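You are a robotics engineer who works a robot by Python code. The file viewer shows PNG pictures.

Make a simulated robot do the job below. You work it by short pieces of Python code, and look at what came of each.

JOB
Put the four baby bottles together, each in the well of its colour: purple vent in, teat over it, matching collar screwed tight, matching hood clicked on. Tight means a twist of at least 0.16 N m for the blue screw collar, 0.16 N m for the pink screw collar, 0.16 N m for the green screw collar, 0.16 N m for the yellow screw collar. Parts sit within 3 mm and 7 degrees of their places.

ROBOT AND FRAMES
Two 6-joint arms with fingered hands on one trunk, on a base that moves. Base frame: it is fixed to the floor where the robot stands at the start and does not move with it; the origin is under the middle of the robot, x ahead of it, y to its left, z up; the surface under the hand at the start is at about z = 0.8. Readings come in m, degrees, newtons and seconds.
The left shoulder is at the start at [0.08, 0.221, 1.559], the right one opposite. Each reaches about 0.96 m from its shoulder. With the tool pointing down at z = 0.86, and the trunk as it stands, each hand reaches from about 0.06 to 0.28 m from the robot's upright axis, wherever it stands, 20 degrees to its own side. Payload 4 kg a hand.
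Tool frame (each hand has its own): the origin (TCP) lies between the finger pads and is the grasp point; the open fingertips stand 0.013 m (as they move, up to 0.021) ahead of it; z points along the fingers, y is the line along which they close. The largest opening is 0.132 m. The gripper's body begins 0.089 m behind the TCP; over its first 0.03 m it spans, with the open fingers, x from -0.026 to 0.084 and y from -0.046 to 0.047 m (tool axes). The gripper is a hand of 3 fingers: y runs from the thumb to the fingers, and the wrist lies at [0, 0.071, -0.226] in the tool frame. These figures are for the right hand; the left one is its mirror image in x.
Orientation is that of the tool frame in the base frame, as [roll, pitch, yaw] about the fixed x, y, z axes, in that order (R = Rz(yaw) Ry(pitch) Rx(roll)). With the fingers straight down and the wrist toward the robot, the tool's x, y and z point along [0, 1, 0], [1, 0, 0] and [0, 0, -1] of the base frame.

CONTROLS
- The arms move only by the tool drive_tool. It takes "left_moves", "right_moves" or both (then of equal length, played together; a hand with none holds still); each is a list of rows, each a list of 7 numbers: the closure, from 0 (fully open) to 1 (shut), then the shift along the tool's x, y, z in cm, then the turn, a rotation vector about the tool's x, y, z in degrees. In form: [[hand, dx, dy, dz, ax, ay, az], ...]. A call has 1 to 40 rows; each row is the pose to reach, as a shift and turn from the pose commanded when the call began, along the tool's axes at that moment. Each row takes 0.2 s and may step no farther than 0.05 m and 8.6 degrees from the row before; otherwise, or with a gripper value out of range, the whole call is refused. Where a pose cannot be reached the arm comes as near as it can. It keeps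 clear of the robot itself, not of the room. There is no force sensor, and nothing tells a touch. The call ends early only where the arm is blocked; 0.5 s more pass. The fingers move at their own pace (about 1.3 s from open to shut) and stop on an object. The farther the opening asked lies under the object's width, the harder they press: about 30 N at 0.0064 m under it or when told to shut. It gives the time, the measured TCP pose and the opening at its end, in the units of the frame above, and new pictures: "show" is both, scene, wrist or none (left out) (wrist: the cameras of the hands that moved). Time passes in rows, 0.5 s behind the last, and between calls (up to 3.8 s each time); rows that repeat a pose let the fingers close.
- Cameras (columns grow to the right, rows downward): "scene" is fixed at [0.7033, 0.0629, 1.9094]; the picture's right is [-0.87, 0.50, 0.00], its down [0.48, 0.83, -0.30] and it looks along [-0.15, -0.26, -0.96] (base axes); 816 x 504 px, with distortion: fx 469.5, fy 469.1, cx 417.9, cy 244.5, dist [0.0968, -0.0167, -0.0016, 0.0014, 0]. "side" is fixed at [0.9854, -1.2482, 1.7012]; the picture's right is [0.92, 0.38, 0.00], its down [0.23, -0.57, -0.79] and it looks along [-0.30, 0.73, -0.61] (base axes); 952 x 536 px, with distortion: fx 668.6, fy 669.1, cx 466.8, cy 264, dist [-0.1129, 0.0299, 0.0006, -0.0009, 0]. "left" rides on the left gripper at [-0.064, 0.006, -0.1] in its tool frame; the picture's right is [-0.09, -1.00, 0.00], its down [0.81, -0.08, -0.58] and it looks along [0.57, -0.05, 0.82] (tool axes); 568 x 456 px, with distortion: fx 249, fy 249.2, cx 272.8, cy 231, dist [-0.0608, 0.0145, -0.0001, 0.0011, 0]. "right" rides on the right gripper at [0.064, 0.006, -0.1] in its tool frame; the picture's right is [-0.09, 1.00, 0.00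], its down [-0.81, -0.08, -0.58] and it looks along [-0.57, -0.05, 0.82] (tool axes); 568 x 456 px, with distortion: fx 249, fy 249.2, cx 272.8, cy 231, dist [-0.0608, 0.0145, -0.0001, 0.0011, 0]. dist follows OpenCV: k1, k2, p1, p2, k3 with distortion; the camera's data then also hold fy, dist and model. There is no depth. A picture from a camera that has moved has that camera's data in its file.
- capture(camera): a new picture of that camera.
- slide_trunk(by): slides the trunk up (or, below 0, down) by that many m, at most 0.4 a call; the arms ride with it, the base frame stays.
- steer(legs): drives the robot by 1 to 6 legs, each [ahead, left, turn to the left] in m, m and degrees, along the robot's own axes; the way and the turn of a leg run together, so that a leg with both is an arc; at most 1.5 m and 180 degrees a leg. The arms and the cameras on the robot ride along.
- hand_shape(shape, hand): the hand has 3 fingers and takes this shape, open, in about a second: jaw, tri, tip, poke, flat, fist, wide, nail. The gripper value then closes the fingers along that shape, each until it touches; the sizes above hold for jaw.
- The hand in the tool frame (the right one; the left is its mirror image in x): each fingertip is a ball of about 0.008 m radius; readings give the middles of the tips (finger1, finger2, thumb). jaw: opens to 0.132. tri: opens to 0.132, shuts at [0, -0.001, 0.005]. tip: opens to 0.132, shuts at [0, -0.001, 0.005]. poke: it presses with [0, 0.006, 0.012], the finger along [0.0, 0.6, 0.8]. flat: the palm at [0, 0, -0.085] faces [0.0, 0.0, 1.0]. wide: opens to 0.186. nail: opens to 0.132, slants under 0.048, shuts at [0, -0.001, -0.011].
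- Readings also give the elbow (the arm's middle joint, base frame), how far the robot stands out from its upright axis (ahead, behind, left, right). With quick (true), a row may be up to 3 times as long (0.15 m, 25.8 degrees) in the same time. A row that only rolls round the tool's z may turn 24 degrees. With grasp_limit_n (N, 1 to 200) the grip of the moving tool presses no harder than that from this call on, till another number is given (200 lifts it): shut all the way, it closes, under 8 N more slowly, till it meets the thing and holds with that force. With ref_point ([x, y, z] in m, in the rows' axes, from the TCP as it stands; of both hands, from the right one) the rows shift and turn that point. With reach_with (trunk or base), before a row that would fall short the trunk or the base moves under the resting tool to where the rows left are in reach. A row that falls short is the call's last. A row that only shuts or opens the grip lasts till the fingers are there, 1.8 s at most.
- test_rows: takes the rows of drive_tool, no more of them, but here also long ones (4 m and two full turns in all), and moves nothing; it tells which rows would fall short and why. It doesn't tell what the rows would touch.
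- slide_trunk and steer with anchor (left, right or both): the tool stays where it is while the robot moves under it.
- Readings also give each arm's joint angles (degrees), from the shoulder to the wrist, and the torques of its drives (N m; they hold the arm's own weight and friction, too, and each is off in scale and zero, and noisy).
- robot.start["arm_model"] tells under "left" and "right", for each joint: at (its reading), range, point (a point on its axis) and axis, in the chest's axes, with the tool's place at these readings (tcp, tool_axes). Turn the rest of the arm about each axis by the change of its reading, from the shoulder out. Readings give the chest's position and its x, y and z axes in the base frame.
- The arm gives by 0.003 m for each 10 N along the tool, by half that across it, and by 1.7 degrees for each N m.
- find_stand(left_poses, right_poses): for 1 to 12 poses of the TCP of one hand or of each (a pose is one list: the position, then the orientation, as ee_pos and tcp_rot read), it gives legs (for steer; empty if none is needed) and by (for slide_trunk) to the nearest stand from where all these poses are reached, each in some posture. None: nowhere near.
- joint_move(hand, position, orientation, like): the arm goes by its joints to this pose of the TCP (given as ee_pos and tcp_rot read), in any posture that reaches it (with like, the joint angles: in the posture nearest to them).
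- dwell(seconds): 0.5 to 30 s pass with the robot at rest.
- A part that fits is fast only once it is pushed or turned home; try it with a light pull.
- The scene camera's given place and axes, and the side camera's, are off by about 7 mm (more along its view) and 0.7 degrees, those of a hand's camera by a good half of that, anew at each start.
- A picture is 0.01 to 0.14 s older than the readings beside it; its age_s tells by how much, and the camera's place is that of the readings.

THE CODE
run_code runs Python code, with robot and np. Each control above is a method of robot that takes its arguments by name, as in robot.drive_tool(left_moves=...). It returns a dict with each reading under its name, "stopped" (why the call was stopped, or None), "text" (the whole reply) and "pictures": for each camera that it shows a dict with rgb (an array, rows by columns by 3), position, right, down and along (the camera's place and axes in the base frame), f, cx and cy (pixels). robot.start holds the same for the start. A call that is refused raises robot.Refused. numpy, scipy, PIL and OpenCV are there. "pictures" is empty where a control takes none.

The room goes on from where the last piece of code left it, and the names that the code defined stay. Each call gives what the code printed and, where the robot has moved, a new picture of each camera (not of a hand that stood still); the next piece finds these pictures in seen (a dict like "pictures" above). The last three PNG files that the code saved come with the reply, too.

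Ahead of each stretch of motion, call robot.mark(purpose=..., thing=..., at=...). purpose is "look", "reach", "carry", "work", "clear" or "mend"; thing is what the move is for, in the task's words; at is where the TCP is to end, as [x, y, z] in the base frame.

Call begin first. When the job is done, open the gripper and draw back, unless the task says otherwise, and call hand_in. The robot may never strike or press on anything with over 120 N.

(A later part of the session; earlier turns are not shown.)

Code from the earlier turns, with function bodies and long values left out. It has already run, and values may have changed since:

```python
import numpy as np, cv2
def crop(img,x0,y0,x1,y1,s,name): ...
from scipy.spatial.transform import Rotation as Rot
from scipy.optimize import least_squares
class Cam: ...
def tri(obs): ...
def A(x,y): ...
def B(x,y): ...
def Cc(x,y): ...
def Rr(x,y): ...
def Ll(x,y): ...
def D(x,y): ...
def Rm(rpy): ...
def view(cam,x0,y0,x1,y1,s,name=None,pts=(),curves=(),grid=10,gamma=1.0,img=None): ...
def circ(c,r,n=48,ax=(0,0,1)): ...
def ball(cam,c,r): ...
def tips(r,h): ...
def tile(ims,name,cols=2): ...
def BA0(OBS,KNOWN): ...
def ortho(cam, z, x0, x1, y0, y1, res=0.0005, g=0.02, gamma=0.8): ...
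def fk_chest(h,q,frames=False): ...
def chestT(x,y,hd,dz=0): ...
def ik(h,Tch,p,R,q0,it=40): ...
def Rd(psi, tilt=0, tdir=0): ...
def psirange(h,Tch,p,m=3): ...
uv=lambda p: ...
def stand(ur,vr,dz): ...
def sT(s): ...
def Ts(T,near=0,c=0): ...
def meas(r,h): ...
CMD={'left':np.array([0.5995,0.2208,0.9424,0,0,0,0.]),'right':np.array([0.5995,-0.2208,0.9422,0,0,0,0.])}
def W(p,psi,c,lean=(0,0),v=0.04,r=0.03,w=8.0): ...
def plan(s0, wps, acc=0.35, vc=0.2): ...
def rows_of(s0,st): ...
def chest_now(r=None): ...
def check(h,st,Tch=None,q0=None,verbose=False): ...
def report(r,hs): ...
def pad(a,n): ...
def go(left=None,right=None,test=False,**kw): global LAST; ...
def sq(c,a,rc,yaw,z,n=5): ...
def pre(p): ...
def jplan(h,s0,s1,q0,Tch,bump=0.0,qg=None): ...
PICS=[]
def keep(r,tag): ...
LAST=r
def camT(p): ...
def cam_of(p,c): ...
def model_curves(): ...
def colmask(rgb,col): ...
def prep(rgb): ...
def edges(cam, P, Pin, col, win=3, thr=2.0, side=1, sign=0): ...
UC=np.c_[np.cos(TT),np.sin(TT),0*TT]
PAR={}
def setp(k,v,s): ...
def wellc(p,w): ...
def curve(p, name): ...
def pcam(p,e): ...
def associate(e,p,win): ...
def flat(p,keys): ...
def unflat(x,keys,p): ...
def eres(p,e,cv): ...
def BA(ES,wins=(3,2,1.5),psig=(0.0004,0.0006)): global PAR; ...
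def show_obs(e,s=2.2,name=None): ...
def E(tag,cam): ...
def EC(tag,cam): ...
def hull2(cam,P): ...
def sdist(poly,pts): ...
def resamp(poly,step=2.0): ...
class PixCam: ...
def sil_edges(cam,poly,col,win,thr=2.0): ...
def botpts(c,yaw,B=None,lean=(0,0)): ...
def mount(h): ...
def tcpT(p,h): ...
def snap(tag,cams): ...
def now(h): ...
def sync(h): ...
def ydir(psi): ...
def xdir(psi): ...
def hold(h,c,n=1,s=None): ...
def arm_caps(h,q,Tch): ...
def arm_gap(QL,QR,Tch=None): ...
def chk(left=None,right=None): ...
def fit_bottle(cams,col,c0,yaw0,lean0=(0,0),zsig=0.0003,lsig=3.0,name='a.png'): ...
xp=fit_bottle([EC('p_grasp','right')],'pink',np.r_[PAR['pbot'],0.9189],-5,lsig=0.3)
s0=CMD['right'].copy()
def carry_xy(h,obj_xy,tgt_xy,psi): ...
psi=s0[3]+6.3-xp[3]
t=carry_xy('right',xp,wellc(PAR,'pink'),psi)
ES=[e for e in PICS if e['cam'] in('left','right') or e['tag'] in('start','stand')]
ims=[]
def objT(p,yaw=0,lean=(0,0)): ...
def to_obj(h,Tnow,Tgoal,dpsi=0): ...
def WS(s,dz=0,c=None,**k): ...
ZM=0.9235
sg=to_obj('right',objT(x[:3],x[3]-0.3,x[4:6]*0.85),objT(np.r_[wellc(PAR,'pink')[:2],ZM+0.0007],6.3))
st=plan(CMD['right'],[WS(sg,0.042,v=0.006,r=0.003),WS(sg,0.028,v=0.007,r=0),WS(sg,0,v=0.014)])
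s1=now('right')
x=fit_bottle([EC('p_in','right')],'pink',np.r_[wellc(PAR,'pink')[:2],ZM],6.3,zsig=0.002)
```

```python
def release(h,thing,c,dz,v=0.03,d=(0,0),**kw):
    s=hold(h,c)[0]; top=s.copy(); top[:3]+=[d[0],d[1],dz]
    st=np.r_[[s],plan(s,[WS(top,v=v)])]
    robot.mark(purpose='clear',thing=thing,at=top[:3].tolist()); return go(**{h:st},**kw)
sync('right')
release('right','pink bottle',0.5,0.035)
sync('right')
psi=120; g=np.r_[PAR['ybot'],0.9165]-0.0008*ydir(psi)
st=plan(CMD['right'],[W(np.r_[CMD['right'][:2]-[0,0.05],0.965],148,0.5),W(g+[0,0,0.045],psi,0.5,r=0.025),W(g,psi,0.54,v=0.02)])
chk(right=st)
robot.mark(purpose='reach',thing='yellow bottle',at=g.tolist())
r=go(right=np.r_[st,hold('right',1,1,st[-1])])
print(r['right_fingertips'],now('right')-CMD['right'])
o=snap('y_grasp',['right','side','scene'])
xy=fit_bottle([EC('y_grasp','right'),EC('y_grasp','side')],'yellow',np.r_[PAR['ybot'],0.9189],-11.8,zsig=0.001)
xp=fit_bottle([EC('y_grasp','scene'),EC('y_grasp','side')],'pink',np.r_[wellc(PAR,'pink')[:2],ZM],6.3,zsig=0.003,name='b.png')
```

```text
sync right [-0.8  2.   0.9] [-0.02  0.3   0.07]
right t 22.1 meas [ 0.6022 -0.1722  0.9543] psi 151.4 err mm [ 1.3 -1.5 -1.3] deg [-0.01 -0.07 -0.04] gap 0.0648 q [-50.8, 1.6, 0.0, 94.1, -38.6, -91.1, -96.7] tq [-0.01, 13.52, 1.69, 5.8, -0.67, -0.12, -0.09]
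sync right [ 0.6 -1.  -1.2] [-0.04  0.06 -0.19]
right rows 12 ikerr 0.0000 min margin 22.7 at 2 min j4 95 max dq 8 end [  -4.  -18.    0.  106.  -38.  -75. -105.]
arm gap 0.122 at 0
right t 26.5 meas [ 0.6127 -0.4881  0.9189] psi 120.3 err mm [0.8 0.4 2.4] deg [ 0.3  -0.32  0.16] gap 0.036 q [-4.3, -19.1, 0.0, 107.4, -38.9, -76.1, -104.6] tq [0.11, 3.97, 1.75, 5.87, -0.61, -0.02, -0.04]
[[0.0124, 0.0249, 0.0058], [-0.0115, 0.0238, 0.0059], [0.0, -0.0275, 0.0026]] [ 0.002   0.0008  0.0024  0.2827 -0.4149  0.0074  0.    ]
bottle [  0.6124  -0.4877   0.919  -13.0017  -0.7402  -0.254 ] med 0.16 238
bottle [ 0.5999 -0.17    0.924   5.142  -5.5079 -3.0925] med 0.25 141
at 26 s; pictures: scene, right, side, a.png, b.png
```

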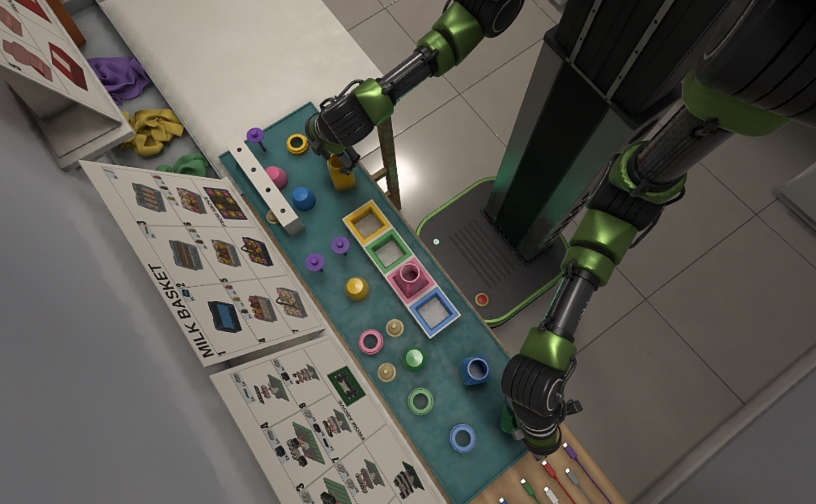

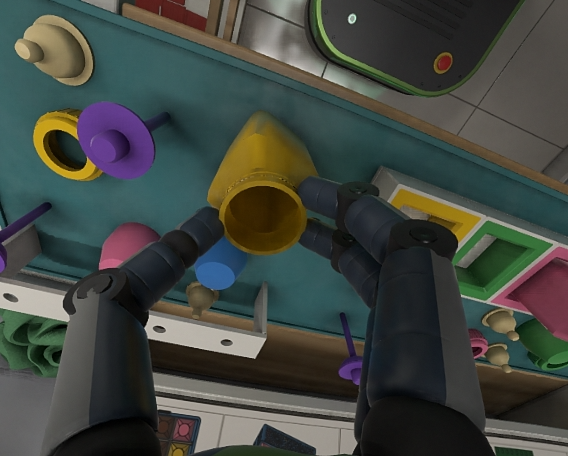

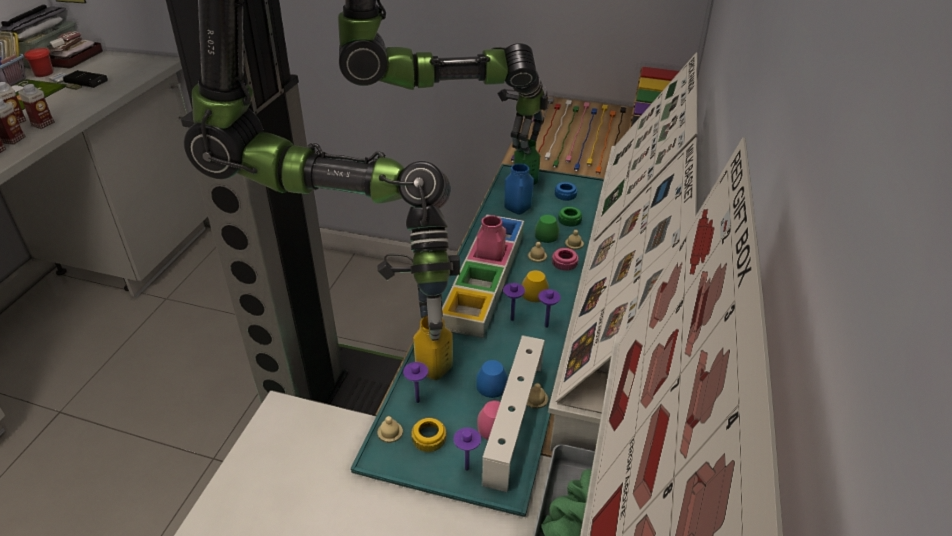

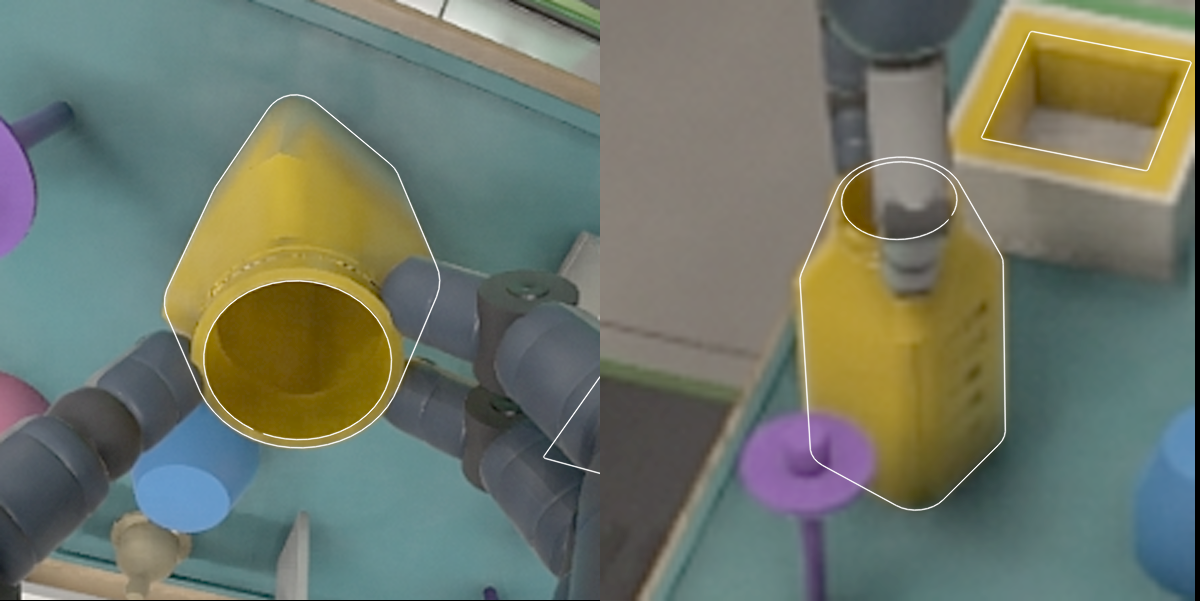

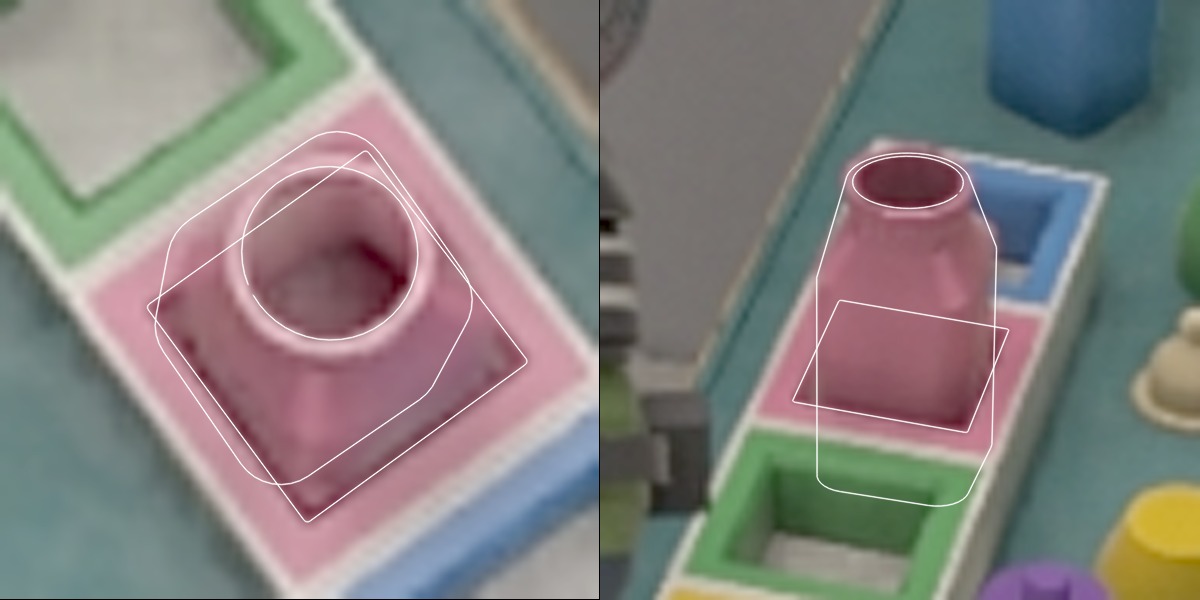

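```python
sync('right'); s0=CMD['right'].copy()
Tg=objT(np.r_[wellc(PAR,'yellow')[:2],0.9189+0.053],6.3)
sg=to_obj('right',objT(xy[:3],-12.5,(-0.3,-0.1)),Tg)
st=plan(s0,[WS(s0,0.066,v=0.03,r=0.03),WS(sg,0.014,r=0.02),WS(sg,0,v=0.012)])
chk(right=st); print(np.round(st[:,:4],3))
robot.mark(purpose='carry',thing='yellow bottle',at=[sg[0],sg[1],0.9235])
r=go(right=st)
o=snap('y_over',['right','side','scene']); s1=now('right'); print(s1-CMD['right'])
x=fit_bottle([EC('y_over','right'),EC('y_over','side')],'yellow',np.r_[wellc(PAR,'yellow')[:2],0.9189+s1[2]-s0[2]],6.3); print(wellc(PAR,'yellow'))
```

```text
sync right [2.  0.8 2.4] [ 0.28 -0.41  0.01]
right rows 9 ikerr 0.0000 min margin 25.6 at 6 min j4 109 max dq 7 end [ -29.  -13.    0.  111.  -39.  -88. -106.]
arm gap 0.260 at 8
[[  0.614  -0.488   0.93  120.283]
 [  0.614  -0.488   0.953 120.283]
 [  0.614  -0.479   0.978 121.4  ]
 [  0.616  -0.447   0.985 125.659]
 [  0.618  -0.41    0.985 130.466]
 [  0.619  -0.377   0.986 134.845]
 [  0.62   -0.355   0.985 137.709]
 [  0.621  -0.345   0.98  139.053]
 [  0.621  -0.345   0.972 139.083]]
right t 28.8 meas [ 0.6216 -0.3472  0.9707] psi 138.9 err mm [ 0.8 -2.2 -1.1] deg [-0.18 -0.02  0.21] gap 0.0358 q [-29.4, -13.1, 0.0, 111.4, -38.7, -88.0, -105.8] tq [0.52, 5.83, 1.81, 5.33, -0.53, 0.04, -0.01]
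[-0.0004 -0.0017 -0.0014 -0.0857 -0.1413  0.1729  0.    ]
bottle [ 0.6188 -0.3472  0.9703  4.8122  0.4633 -1.0019] med 0.19 252
[ 0.6193 -0.3454  0.8483]
at 29 s; pictures: scene, right, side, a.png
```

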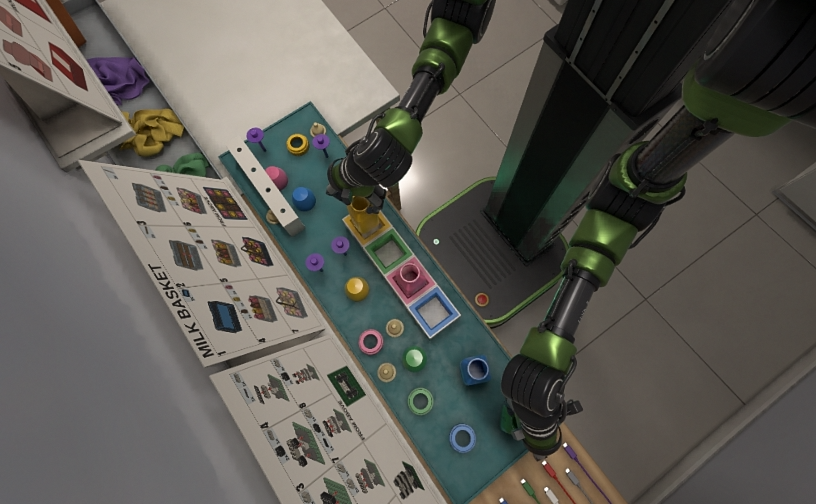

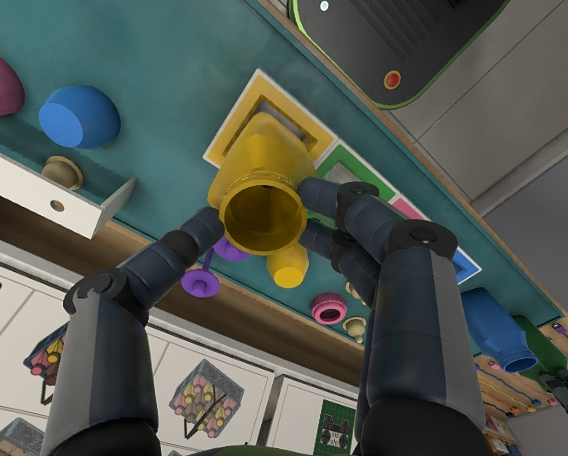

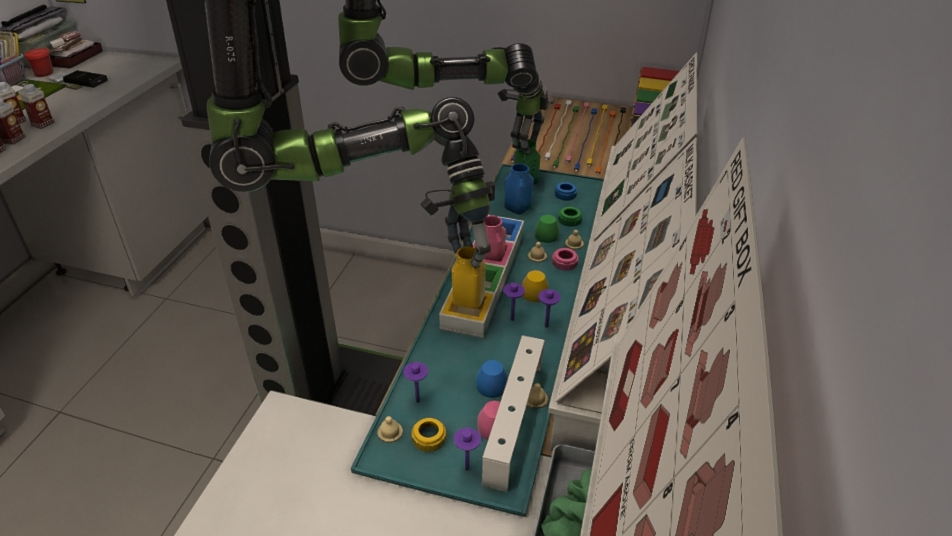

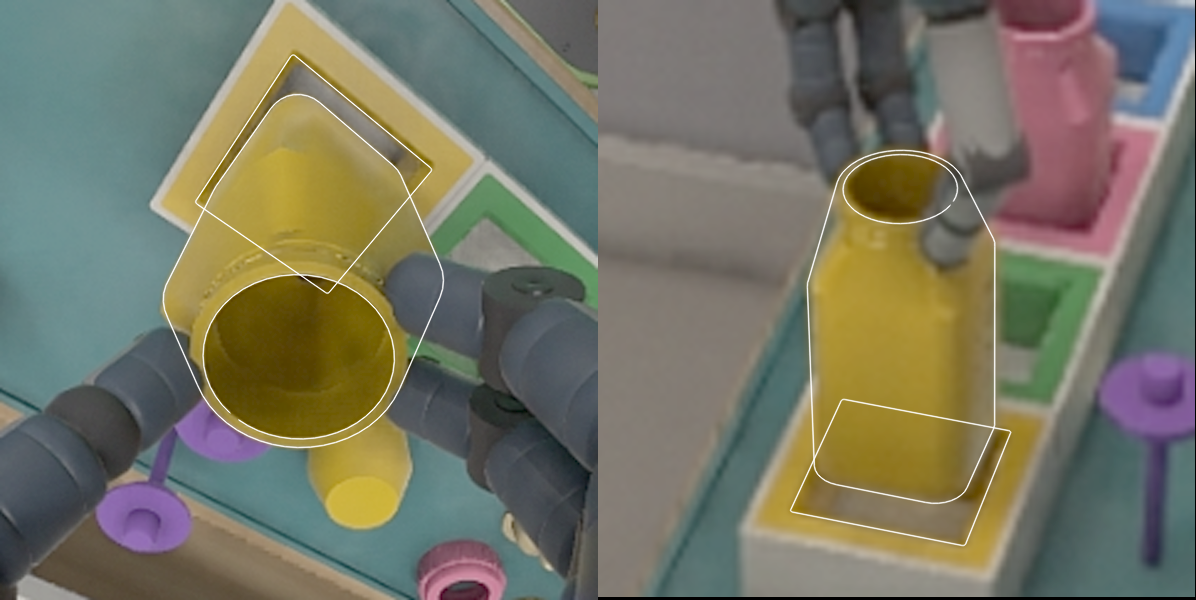

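```python
ZM=0.9238
def lower_bottle(h,col,x,kl=0.4):
    sync(h)
    sg=to_obj(h,objT(x[:3],6.3+0.6*(x[3]-6.3),x[4:6]*kl),objT(np.r_[wellc(PAR,col)[:2],ZM],6.3)); print(sg)
    st=plan(CMD[h],[WS(sg,0.041,v=0.006,r=0.003),WS(sg,0.028,v=0.007,r=0),WS(sg,0,v=0.014)])
    chk(**{h:st}); r=go(**{h:st})
    o=snap(col[0]+'_in',[h,'side','scene']); s1=now(h); print(s1-CMD[h])
    x=fit_bottle([EC(col[0]+'_in',h)],col,np.r_[wellc(PAR,col)[:2],ZM],6.3,zsig=0.002); print(wellc(PAR,col)); return x
x=lower_bottle('right','yellow',x)
```

```text
sync right [-0.4 -1.7 -1.4] [-0.09 -0.14  0.17]
[  0.6209  -0.3449   0.9239 139.8906  -0.4799   0.6309   1.    ]
right rows 6 ikerr 0.0000 min margin 28.0 at 0 min j4 103 max dq 2 end [ -29.  -12.    0.  103.  -39.  -82. -102.]
arm gap 0.259 at 3
right t 30.5 meas [ 0.622  -0.3439  0.9259] psi 139.9 err mm [1.1 1.  2. ] deg [ 0.01  0.36 -0.  ] gap 0.0358 q [-29.3, -12.6, 0.0, 103.5, -38.6, -81.9, -102.0] tq [0.37, 7.44, 1.79, 5.43, -0.77, 0.1, 0.02]
[ 0.     -0.0001  0.0019 -0.2011  0.4167 -0.0283  0.    ]
bottle [ 0.6195 -0.3454  0.9255  5.5583 -0.1488 -0.3259] med 0.14 139
[ 0.6193 -0.3454  0.8483]
at 31 s; pictures: scene, right, side, a.png
```

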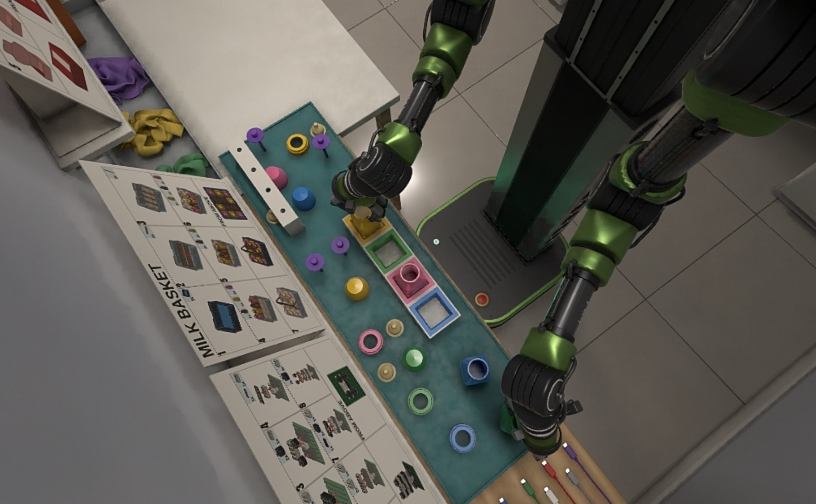

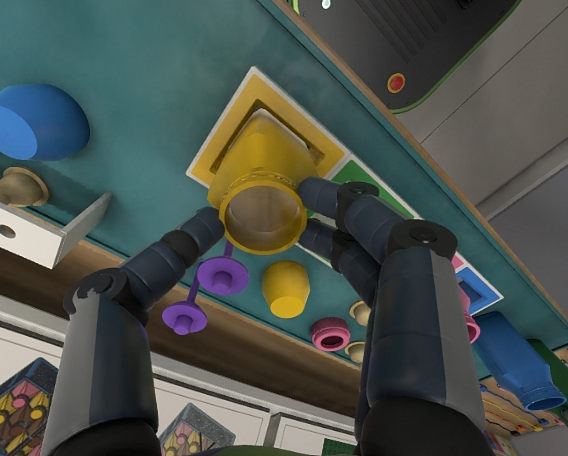

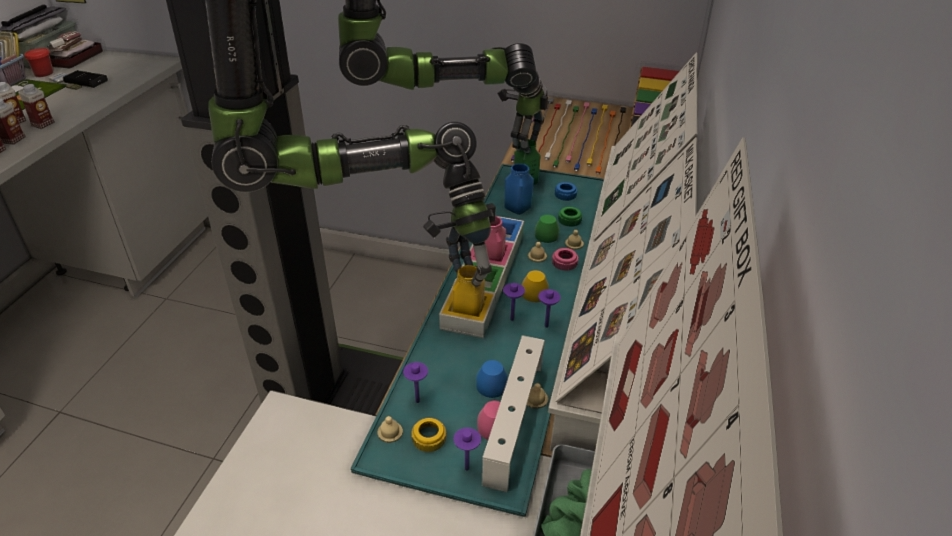

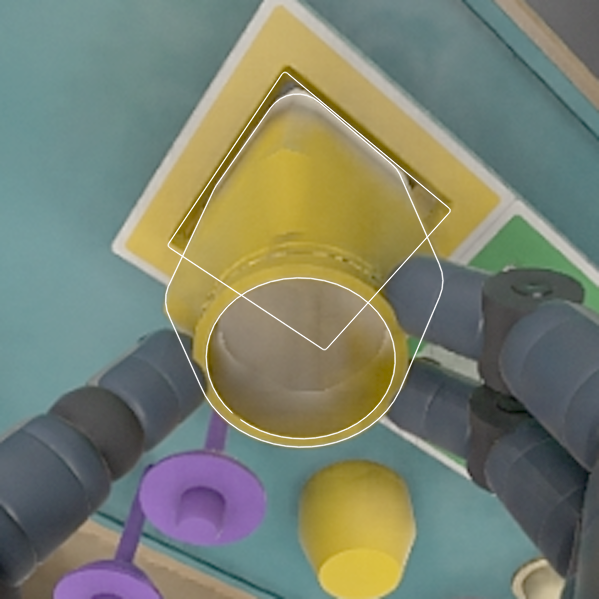

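```python
robot.mark(purpose='clear',thing='yellow bottle',at=CMD['right'][:3].tolist())
r=robot.hand_shape(shape='tip',hand='right'); LAST=r; CMD['right'][6]=0; print(r['right_fingertips'],r['right_finger_gap'],r['right_shape'])
o=snap('y_rel',['right','side','scene'])
for e in PICS:
    if e['tag'] in('y_grasp','y_over','y_in','y_rel','p_in'): e['skip']=('gbot','pbot','ybot')
ES=[e for e in PICS if e['cam'] in('left','right') or e['tag'] in('start','stand')]
s=BA(ES,wins=(2,1.5),psig=(0.0007,0.001))
for k in PAR:
    if k[:4] in('vent','z_di','r_di','well'): print(k,PAR[k])
ZT=0.809
def ventcurves(c,zd=None):
    zd=PAR['z_disc'][0] if zd is None else zd
    return [circ(np.r_[c,zd],0.0207),circ(np.r_[c,zd],0.007),circ(np.r_[c,zd+0.012],0.007),circ(np.r_[c,zd-0.076],0.003)]
ims=[]
for tg,k in((('y_grasp','right'),'ventB_disc'),(('p_over','right'),'ventD_disc'),(('y_rel','right'),'ventD_disc'),(('p_grasp','right'),'ventC_disc')):
    c=EC(*tg); m=c.proj(np.r_[PAR[k],0.87])[0]
    ims.append(view(c,m[0]-55,m[1]-55,m[0]+55,m[1]+55,6,curves=ventcurves(PAR[k]),grid=0,gamma=0.7))
tile(ims,'a.png')
```

```text
[[0.0118, 0.0687, 0.0071], [-0.0123, 0.0685, 0.0072], [-0.0002, -0.075, 0.0054]] 0.1311 tip
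start scene 927 med 0.18 [0. 0. 0. 0. 0. 0.]
start right 518 med 0.15 [ 0.61  0.12  0.07  0.06 -0.05  0.04]
start left 168 med 0.31 [-0.24 -0.04  0.4  -0.02  0.01 -0.03]
start side 1469 med 0.20 [0. 0. 0. 0. 0. 0.]
pre right 837 med 0.13 [ 0.33 -0.04 -0.38 -0.03 -0.02 -0.03]
pre left 95 med 0.15 [-0.    0.18 -0.08  0.01  0.    0.  ]
stand left 336 med 0.15 [-0.73 -0.29 -0.81  0.02  0.01  0.02]
stand right 789 med 0.15 [-0.04 -0.97  0.32 -0.05  0.06 -0.01]
stand scene 701 med 0.19 [0. 0. 0. 0. 0. 0.]
stand side 1260 med 0.20 [0. 0. 0. 0. 0. 0.]
g_grasp left 154 med 0.11 [ 0.16 -0.33  0.48 -0.01 -0.01  0.  ]
p_grasp right 586 med 0.15 [ 0.45 -0.15  0.69 -0.    0.02 -0.  ]
p_over right 451 med 0.11 [ 0.82  0.3  -0.24  0.03 -0.02 -0.02]
p_in right 443 med 0.13 [-0.36 -0.61  0.22 -0.01  0.06 -0.03]
y_grasp right 569 med 0.14 [ 0.04 -0.93 -0.69 -0.05  0.   -0.01]
y_over right 441 med 0.12 [-0.5   1.04 -0.88  0.05  0.03 -0.07]
y_in right 419 med 0.12 [-0.28  1.    0.3   0.01 -0.04  0.06]
y_rel right 467 med 0.11 [-0.34  0.76  0.66  0.01 -0.04  0.05]
scene [-0.56 -2.86  5.11 -0.43  0.4  -0.38]
right [ 4.83 -0.96 -0.78 -0.09 -0.2  -0.26]
left [-3.07 -0.93  9.86  0.26  0.06  0.05]
side [ 0.85 -2.23  4.07  0.24 -0.21  0.05]
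ventA_disc [ 0.75   -0.6677]
ventB_disc [ 0.6194 -0.5734]
ventC_disc [ 0.7687 -0.3078]
ventD_disc [ 0.7008 -0.3154]
z_disc [0.8852]
r_disc [0.0206]
wells [ 0.5999 -0.1708  6.2788  0.088   0.0409  0.0308]
at 31 s; pictures: scene, right, side, a.png
```

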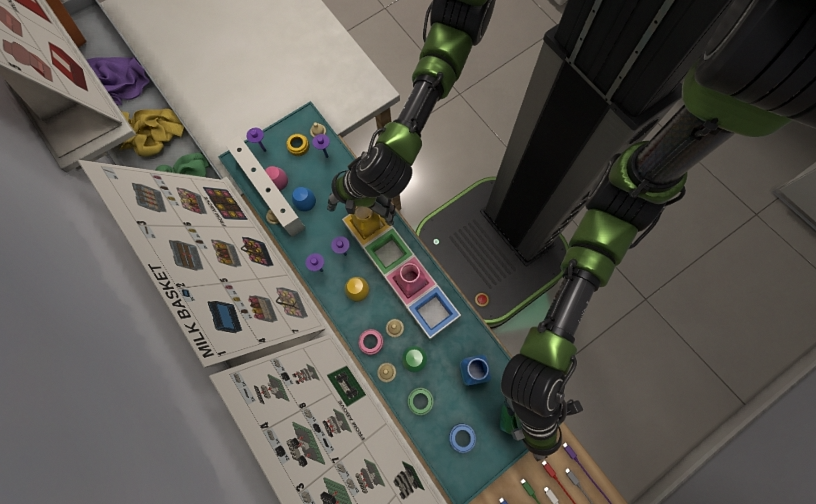

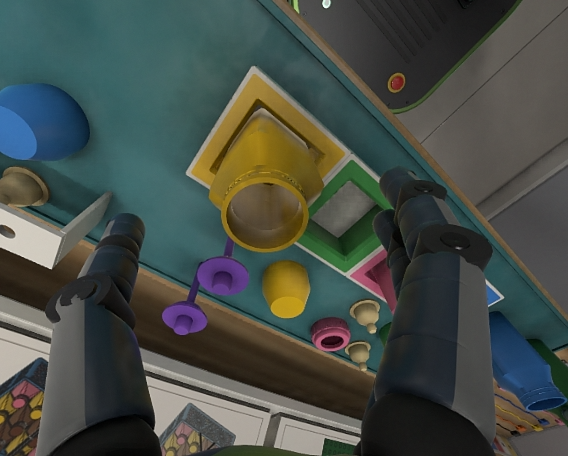

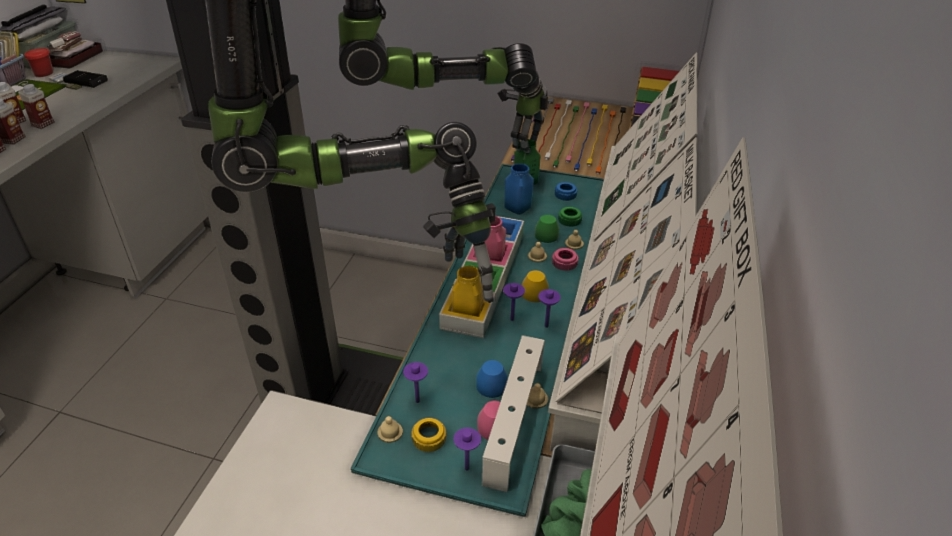

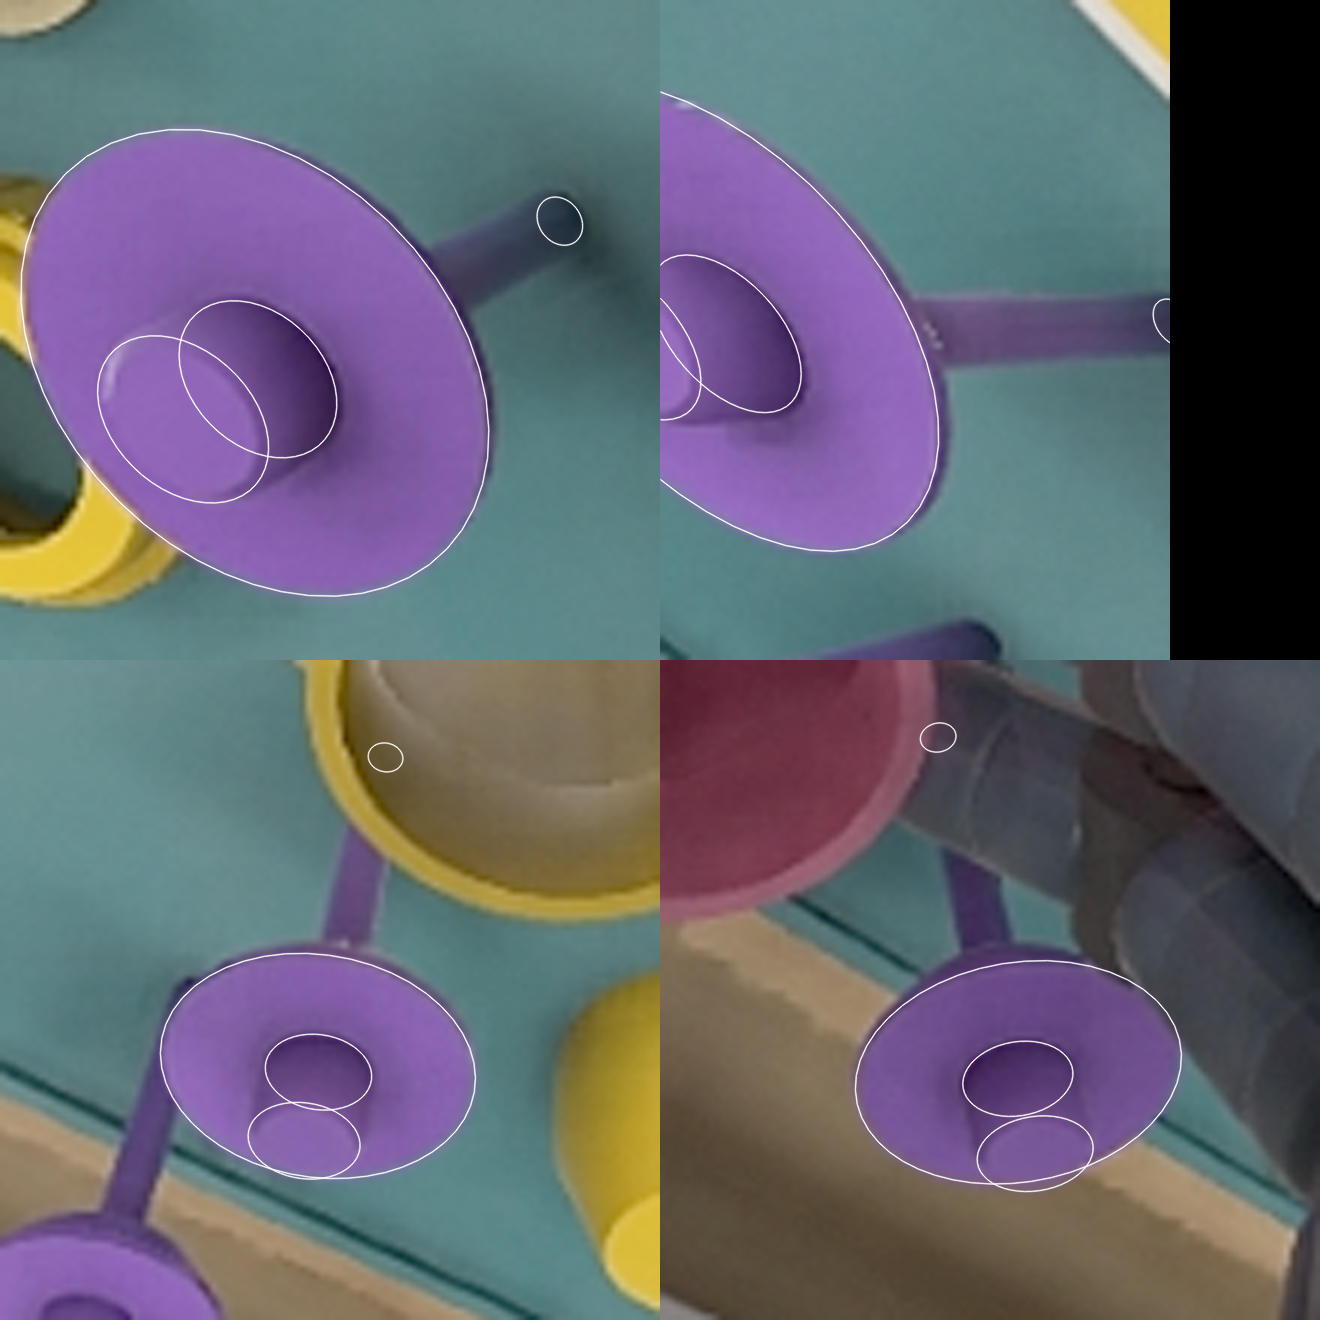

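```python
sync('right'); sync('left'); s0=CMD['left'].copy()
xg=fit_bottle([EC('g_grasp','left')],'green',np.r_[PAR['gbot'],0.9189],-40,lsig=0.5)
sg=to_obj('left',objT(xg[:3],-40.3,xg[4:6]*0.3),objT(np.r_[wellc(PAR,'green')[:2],0.9189+0.053],6.3-90),dpsi=-44); print(sg)
stL=plan(s0,[WS(s0,0.135,v=0.035,r=0.03),WS(sg,0.082,r=0.025),WS(sg,0,v=0.022)])
sr=CMD['right']
stR=plan(sr,[WS(sr,0.04,c=0.05,r=0.02),W(np.r_[PAR['ventB_disc']+[0,0.05],0.96],125,0.6,r=0.03),W(np.r_[PAR['ventB_disc'],0.925],120,0.72,v=0.02)])
chk(stL,stR); print(np.round(stL[:,:4],3))
robot.mark(purpose='carry',thing='green bottle',at=[sg[0],sg[1],0.921])
r=go(stL,stR); print(r['right_fingertips'])
o=snap('g_over',['left','right','side','scene']); s1=now('left'); print(s1-CMD['left'])
x=fit_bottle([EC('g_over','left'),EC('g_over','side')],'green',np.r_[wellc(PAR,'green')[:2],0.9189+s1[2]-s0[2]],6.3); print(wellc(PAR,'green'))
```

```text
sync right [ 0.1 -0.1  2. ] [-0.2   0.43 -0.08]
sync left [-0.4 -0.8  0.1] [-0.02 -0.1   0.07]
bottle [  0.5584   0.1964   0.9193 -40.613    0.5938  -0.3341] med 0.14 144
[   0.6101   -0.258     0.9693 -143.7191   -0.0852    0.3109    1.    ]
left rows 20 ikerr 0.0000 min margin 14.0 at 14 min j4 97 max dq 8 end [ -50.    1.    0.   97.  -39.  -90. -103.]
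right rows 11 ikerr 0.0000 min margin 29.3 at 1 min j4 105 max dq 7 end [  15.  -18.    0.  107.  -33.  -66. -122.]
arm gap 0.089 at 19
[[   0.559    0.197    0.931 -100.319]
 [   0.559    0.197    0.96  -100.319]
 [   0.559    0.197    0.995 -100.319]
 [   0.559    0.196    1.029 -100.375]
 [   0.562    0.171    1.051 -102.77 ]
 [   0.566    0.132    1.052 -106.537]
 [   0.571    0.092    1.052 -110.303]
 [   0.575    0.053    1.052 -114.07 ]
 [   0.579    0.013    1.051 -117.837]
 [   0.584   -0.026    1.051 -121.604]
 [   0.588   -0.066    1.051 -125.371]
 [   0.593   -0.105    1.051 -129.138]
 [   0.597   -0.145    1.051 -132.905]
 [   0.602   -0.184    1.051 -136.672]
 [   0.606   -0.224    1.051 -140.432]
 [   0.609   -0.251    1.045 -143.089]
 [   0.61    -0.258    1.025 -143.719]
 [   0.61    -0.258    1.003 -143.719]
 [   0.61    -0.258    0.982 -143.719]
 [   0.61    -0.258    0.969 -143.719]]
left t 36.4 meas [ 0.6124 -0.2572  0.9688] psi -143.5 err mm [ 2.3  0.8 -0.5] deg [0.22 0.03 0.27] gap 0.0345 q [-50.1, 0.2, 0.0, 97.9, -39.0, -90.5, -102.6] tq [-0.27, 9.93, 1.1, 7.29, -0.54, 0.14, -0.08]
right t 36.4 meas [ 0.6202 -0.5733  0.9246] psi 120.2 err mm [ 0.8  0.1 -0.4] deg [0.2  0.16 0.32] gap 0.038 q [14.9, -18.2, 0.0, 107.8, -33.0, -65.9, -121.8] tq [0.35, 4.41, 1.7, 5.72, -0.52, 0.09, -0.08]
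[[0.0116, 0.0259, 0.0047], [-0.0123, 0.0259, 0.0053], [0.0002, -0.0282, 0.0041]]
[ 0.0011 -0.0001 -0.0006  0.129  -0.023   0.1518  0.    ]
bottle [ 0.6118 -0.2577  0.9719  6.4889 -0.6272  0.7184] med 0.18 222
[ 0.6095 -0.2583  0.8483]
at 36 s; pictures: scene, right, left, side, a.png
```

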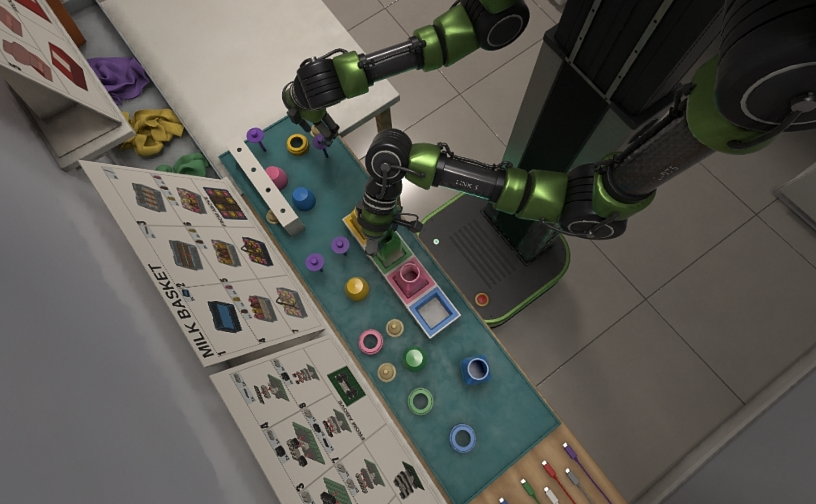

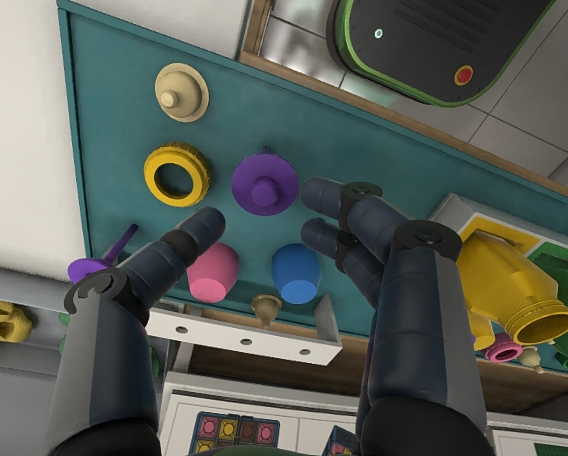

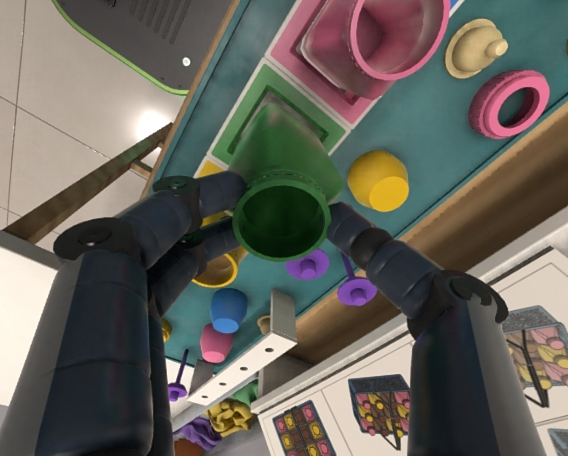

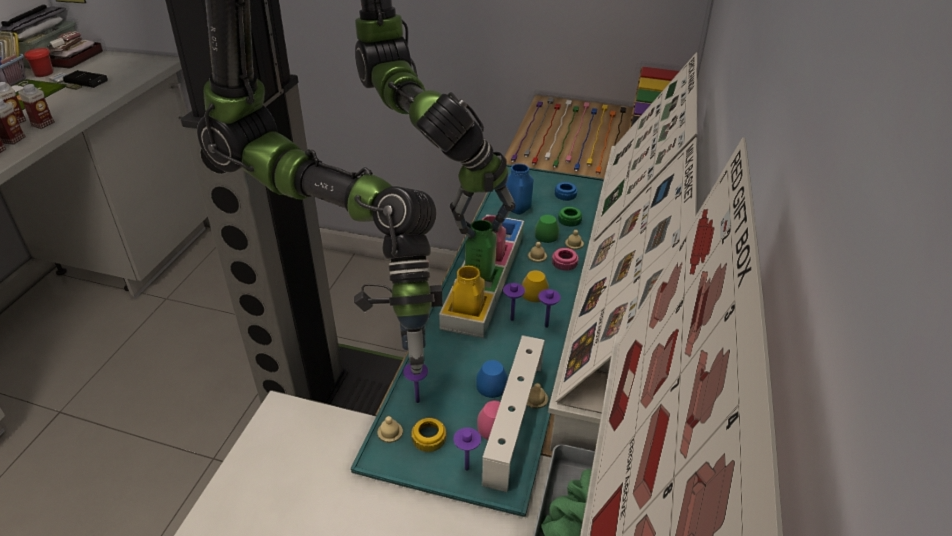

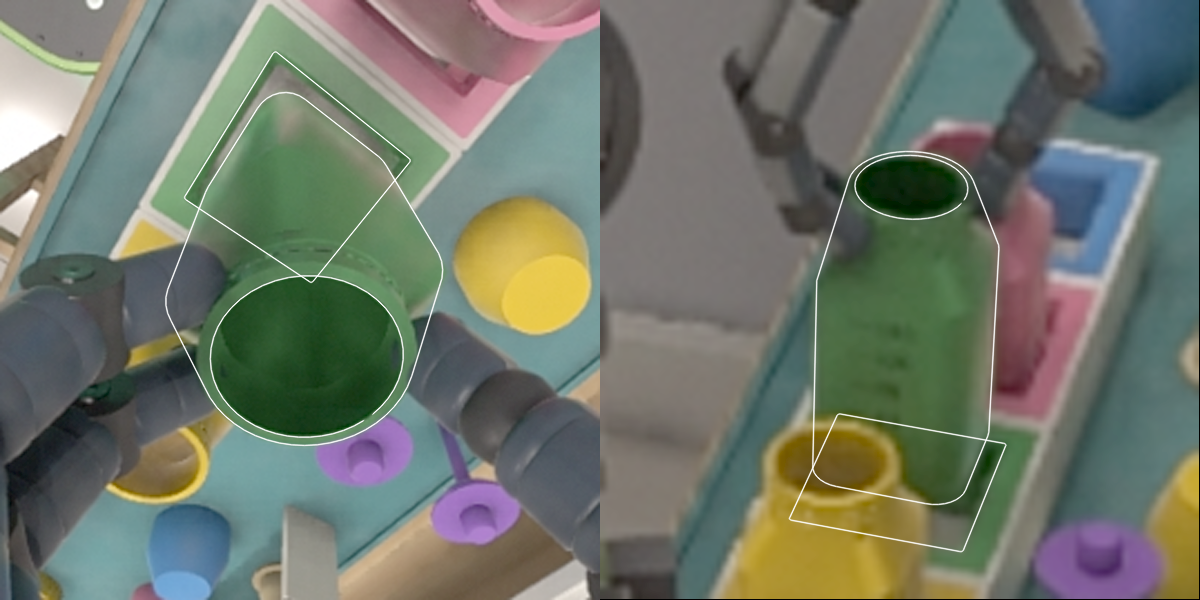

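```python
GONE={'gbot','pbot','ybot'}
def loc(e,psig=(0.001,0.0012),quiet=False):
    e['skip']=tuple(GONE); k='pose_%d'%e['i']; setp(k,np.zeros(6),1)
    for win in(3,1.5):
        associate(e,PAR,win); cv={}
        def f(x):
            p=dict(PAR); p[k]=x; r=eres(p,e,cv); r=np.sign(r)*np.sqrt(np.log1p((r/0.35)**2))*0.5
            return np.r_[r,x/np.repeat(psig,3)]
        PAR[k]=least_squares(f,PAR[k],x_scale=0.001).x
    c=pcam(PAR,e); c0=e['C'].adj(PAR['cal_'+e['cam']]); r=eres(PAR,e,{})
    if not quiet: print('loc',e['tag'],e['cam'],len(r),'med %.2f'%(np.median(abs(r)) if len(r) else 0),'dpos mm',np.round((c.pos-c0.pos)*1e3,2),np.round(PAR[k][3:]*57.3,2))
    return c
def tcp_true(e):
    # TCP pose that goes with the (refined) camera of picture e
    c=pcam(PAR,e); c0=e['C'].adj(PAR['cal_'+e['cam']])
    def T_(c): T=np.eye(4); T[:3,:3]=c.R.T; T[:3,3]=c.pos; return T
    return T_(c)@np.linalg.inv(T_(c0))@tcpT(e['p'],e['cam'])
def syncl(e):
    h=e['cam']; s=Ts(tcp_true(e),CMD[h][3],CMD[h][6]); print('syncl',h,np.round((s-CMD[h])[:3]*1e3,1),np.round((s-CMD[h])[3:6],2)); CMD[h]=s; return s
def lower_bottle(h,col,x,kl=0.4):
    sg=to_obj(h,objT(x[:3],6.3+0.6*(x[3]-6.3),x[4:6]*kl),objT(np.r_[wellc(PAR,col)[:2],ZM],6.3)); print(sg)
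    st=plan(CMD[h],[WS(sg,0.041,v=0.006,r=0.003),WS(sg,0.028,v=0.007,r=0),WS(sg,0,v=0.014)])
    chk(**{h:st}); r=go(**{h:st})
    o=snap(col[0]+'_in',[h,'side','scene']); s1=now(h); print(s1-CMD[h])
    x=fit_bottle([loc(o[h])],col,np.r_[wellc(PAR,col)[:2],ZM],6.3,zsig=0.002); print(wellc(PAR,col)); return x
c=loc(o['left']); loc(o['right']); syncl(o['left'])
x=fit_bottle([c,EC('g_over','side')],'green',np.r_[wellc(PAR,'green')[:2],0.9189+s1[2]-s0[2]],6.3)
x=lower_bottle('left','green',x)
```

```text
loc g_over left 582 med 0.17 dpos mm [-0.27  0.06 -0.1 ] [ 0.02 -0.05  0.1 ]
loc g_over right 553 med 0.13 dpos mm [-0.6  -1.06 -1.14] [-0.07  0.1   0.02]
syncl left [ 1.   0.  -0.7] [ 0.24 -0.05  0.15]
bottle [ 0.6116 -0.2576  0.9719  6.6774 -0.6613  0.7129] med 0.17 225
[   0.6091   -0.2587    0.9205 -143.7061    0.1343    0.1746    1.    ]
left rows 6 ikerr 0.0000 min margin 25.5 at 0 min j4 89 max dq 2 end [-50.   1.   0.  89. -39. -84. -97.]
arm gap 0.083 at 4
left t 38.1 meas [ 0.6103 -0.2593  0.9213] psi -144.0 err mm [ 1.2 -0.6  0.8] deg [-0.29 -0.02 -0.34] gap 0.0349 q [-50.8, 0.1, 0.0, 90.0, -39.8, -84.1, -97.2] tq [0.56, 8.62, 1.12, 5.21, -0.22, 0.11, 0.01]
[-0.0005  0.     -0.0001 -0.4202  0.1826 -0.3793  0.    ]
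loc g_in left 476 med 0.14 dpos mm [-0.04 -0.26  0.33] [0.16 0.01 0.17]
bottle [ 0.6084 -0.2579  0.9256  5.8634 -1.1476  0.9465] med 0.14 162
[ 0.6095 -0.2583  0.8483]
at 38 s; pictures: scene, left, side, a.png
```

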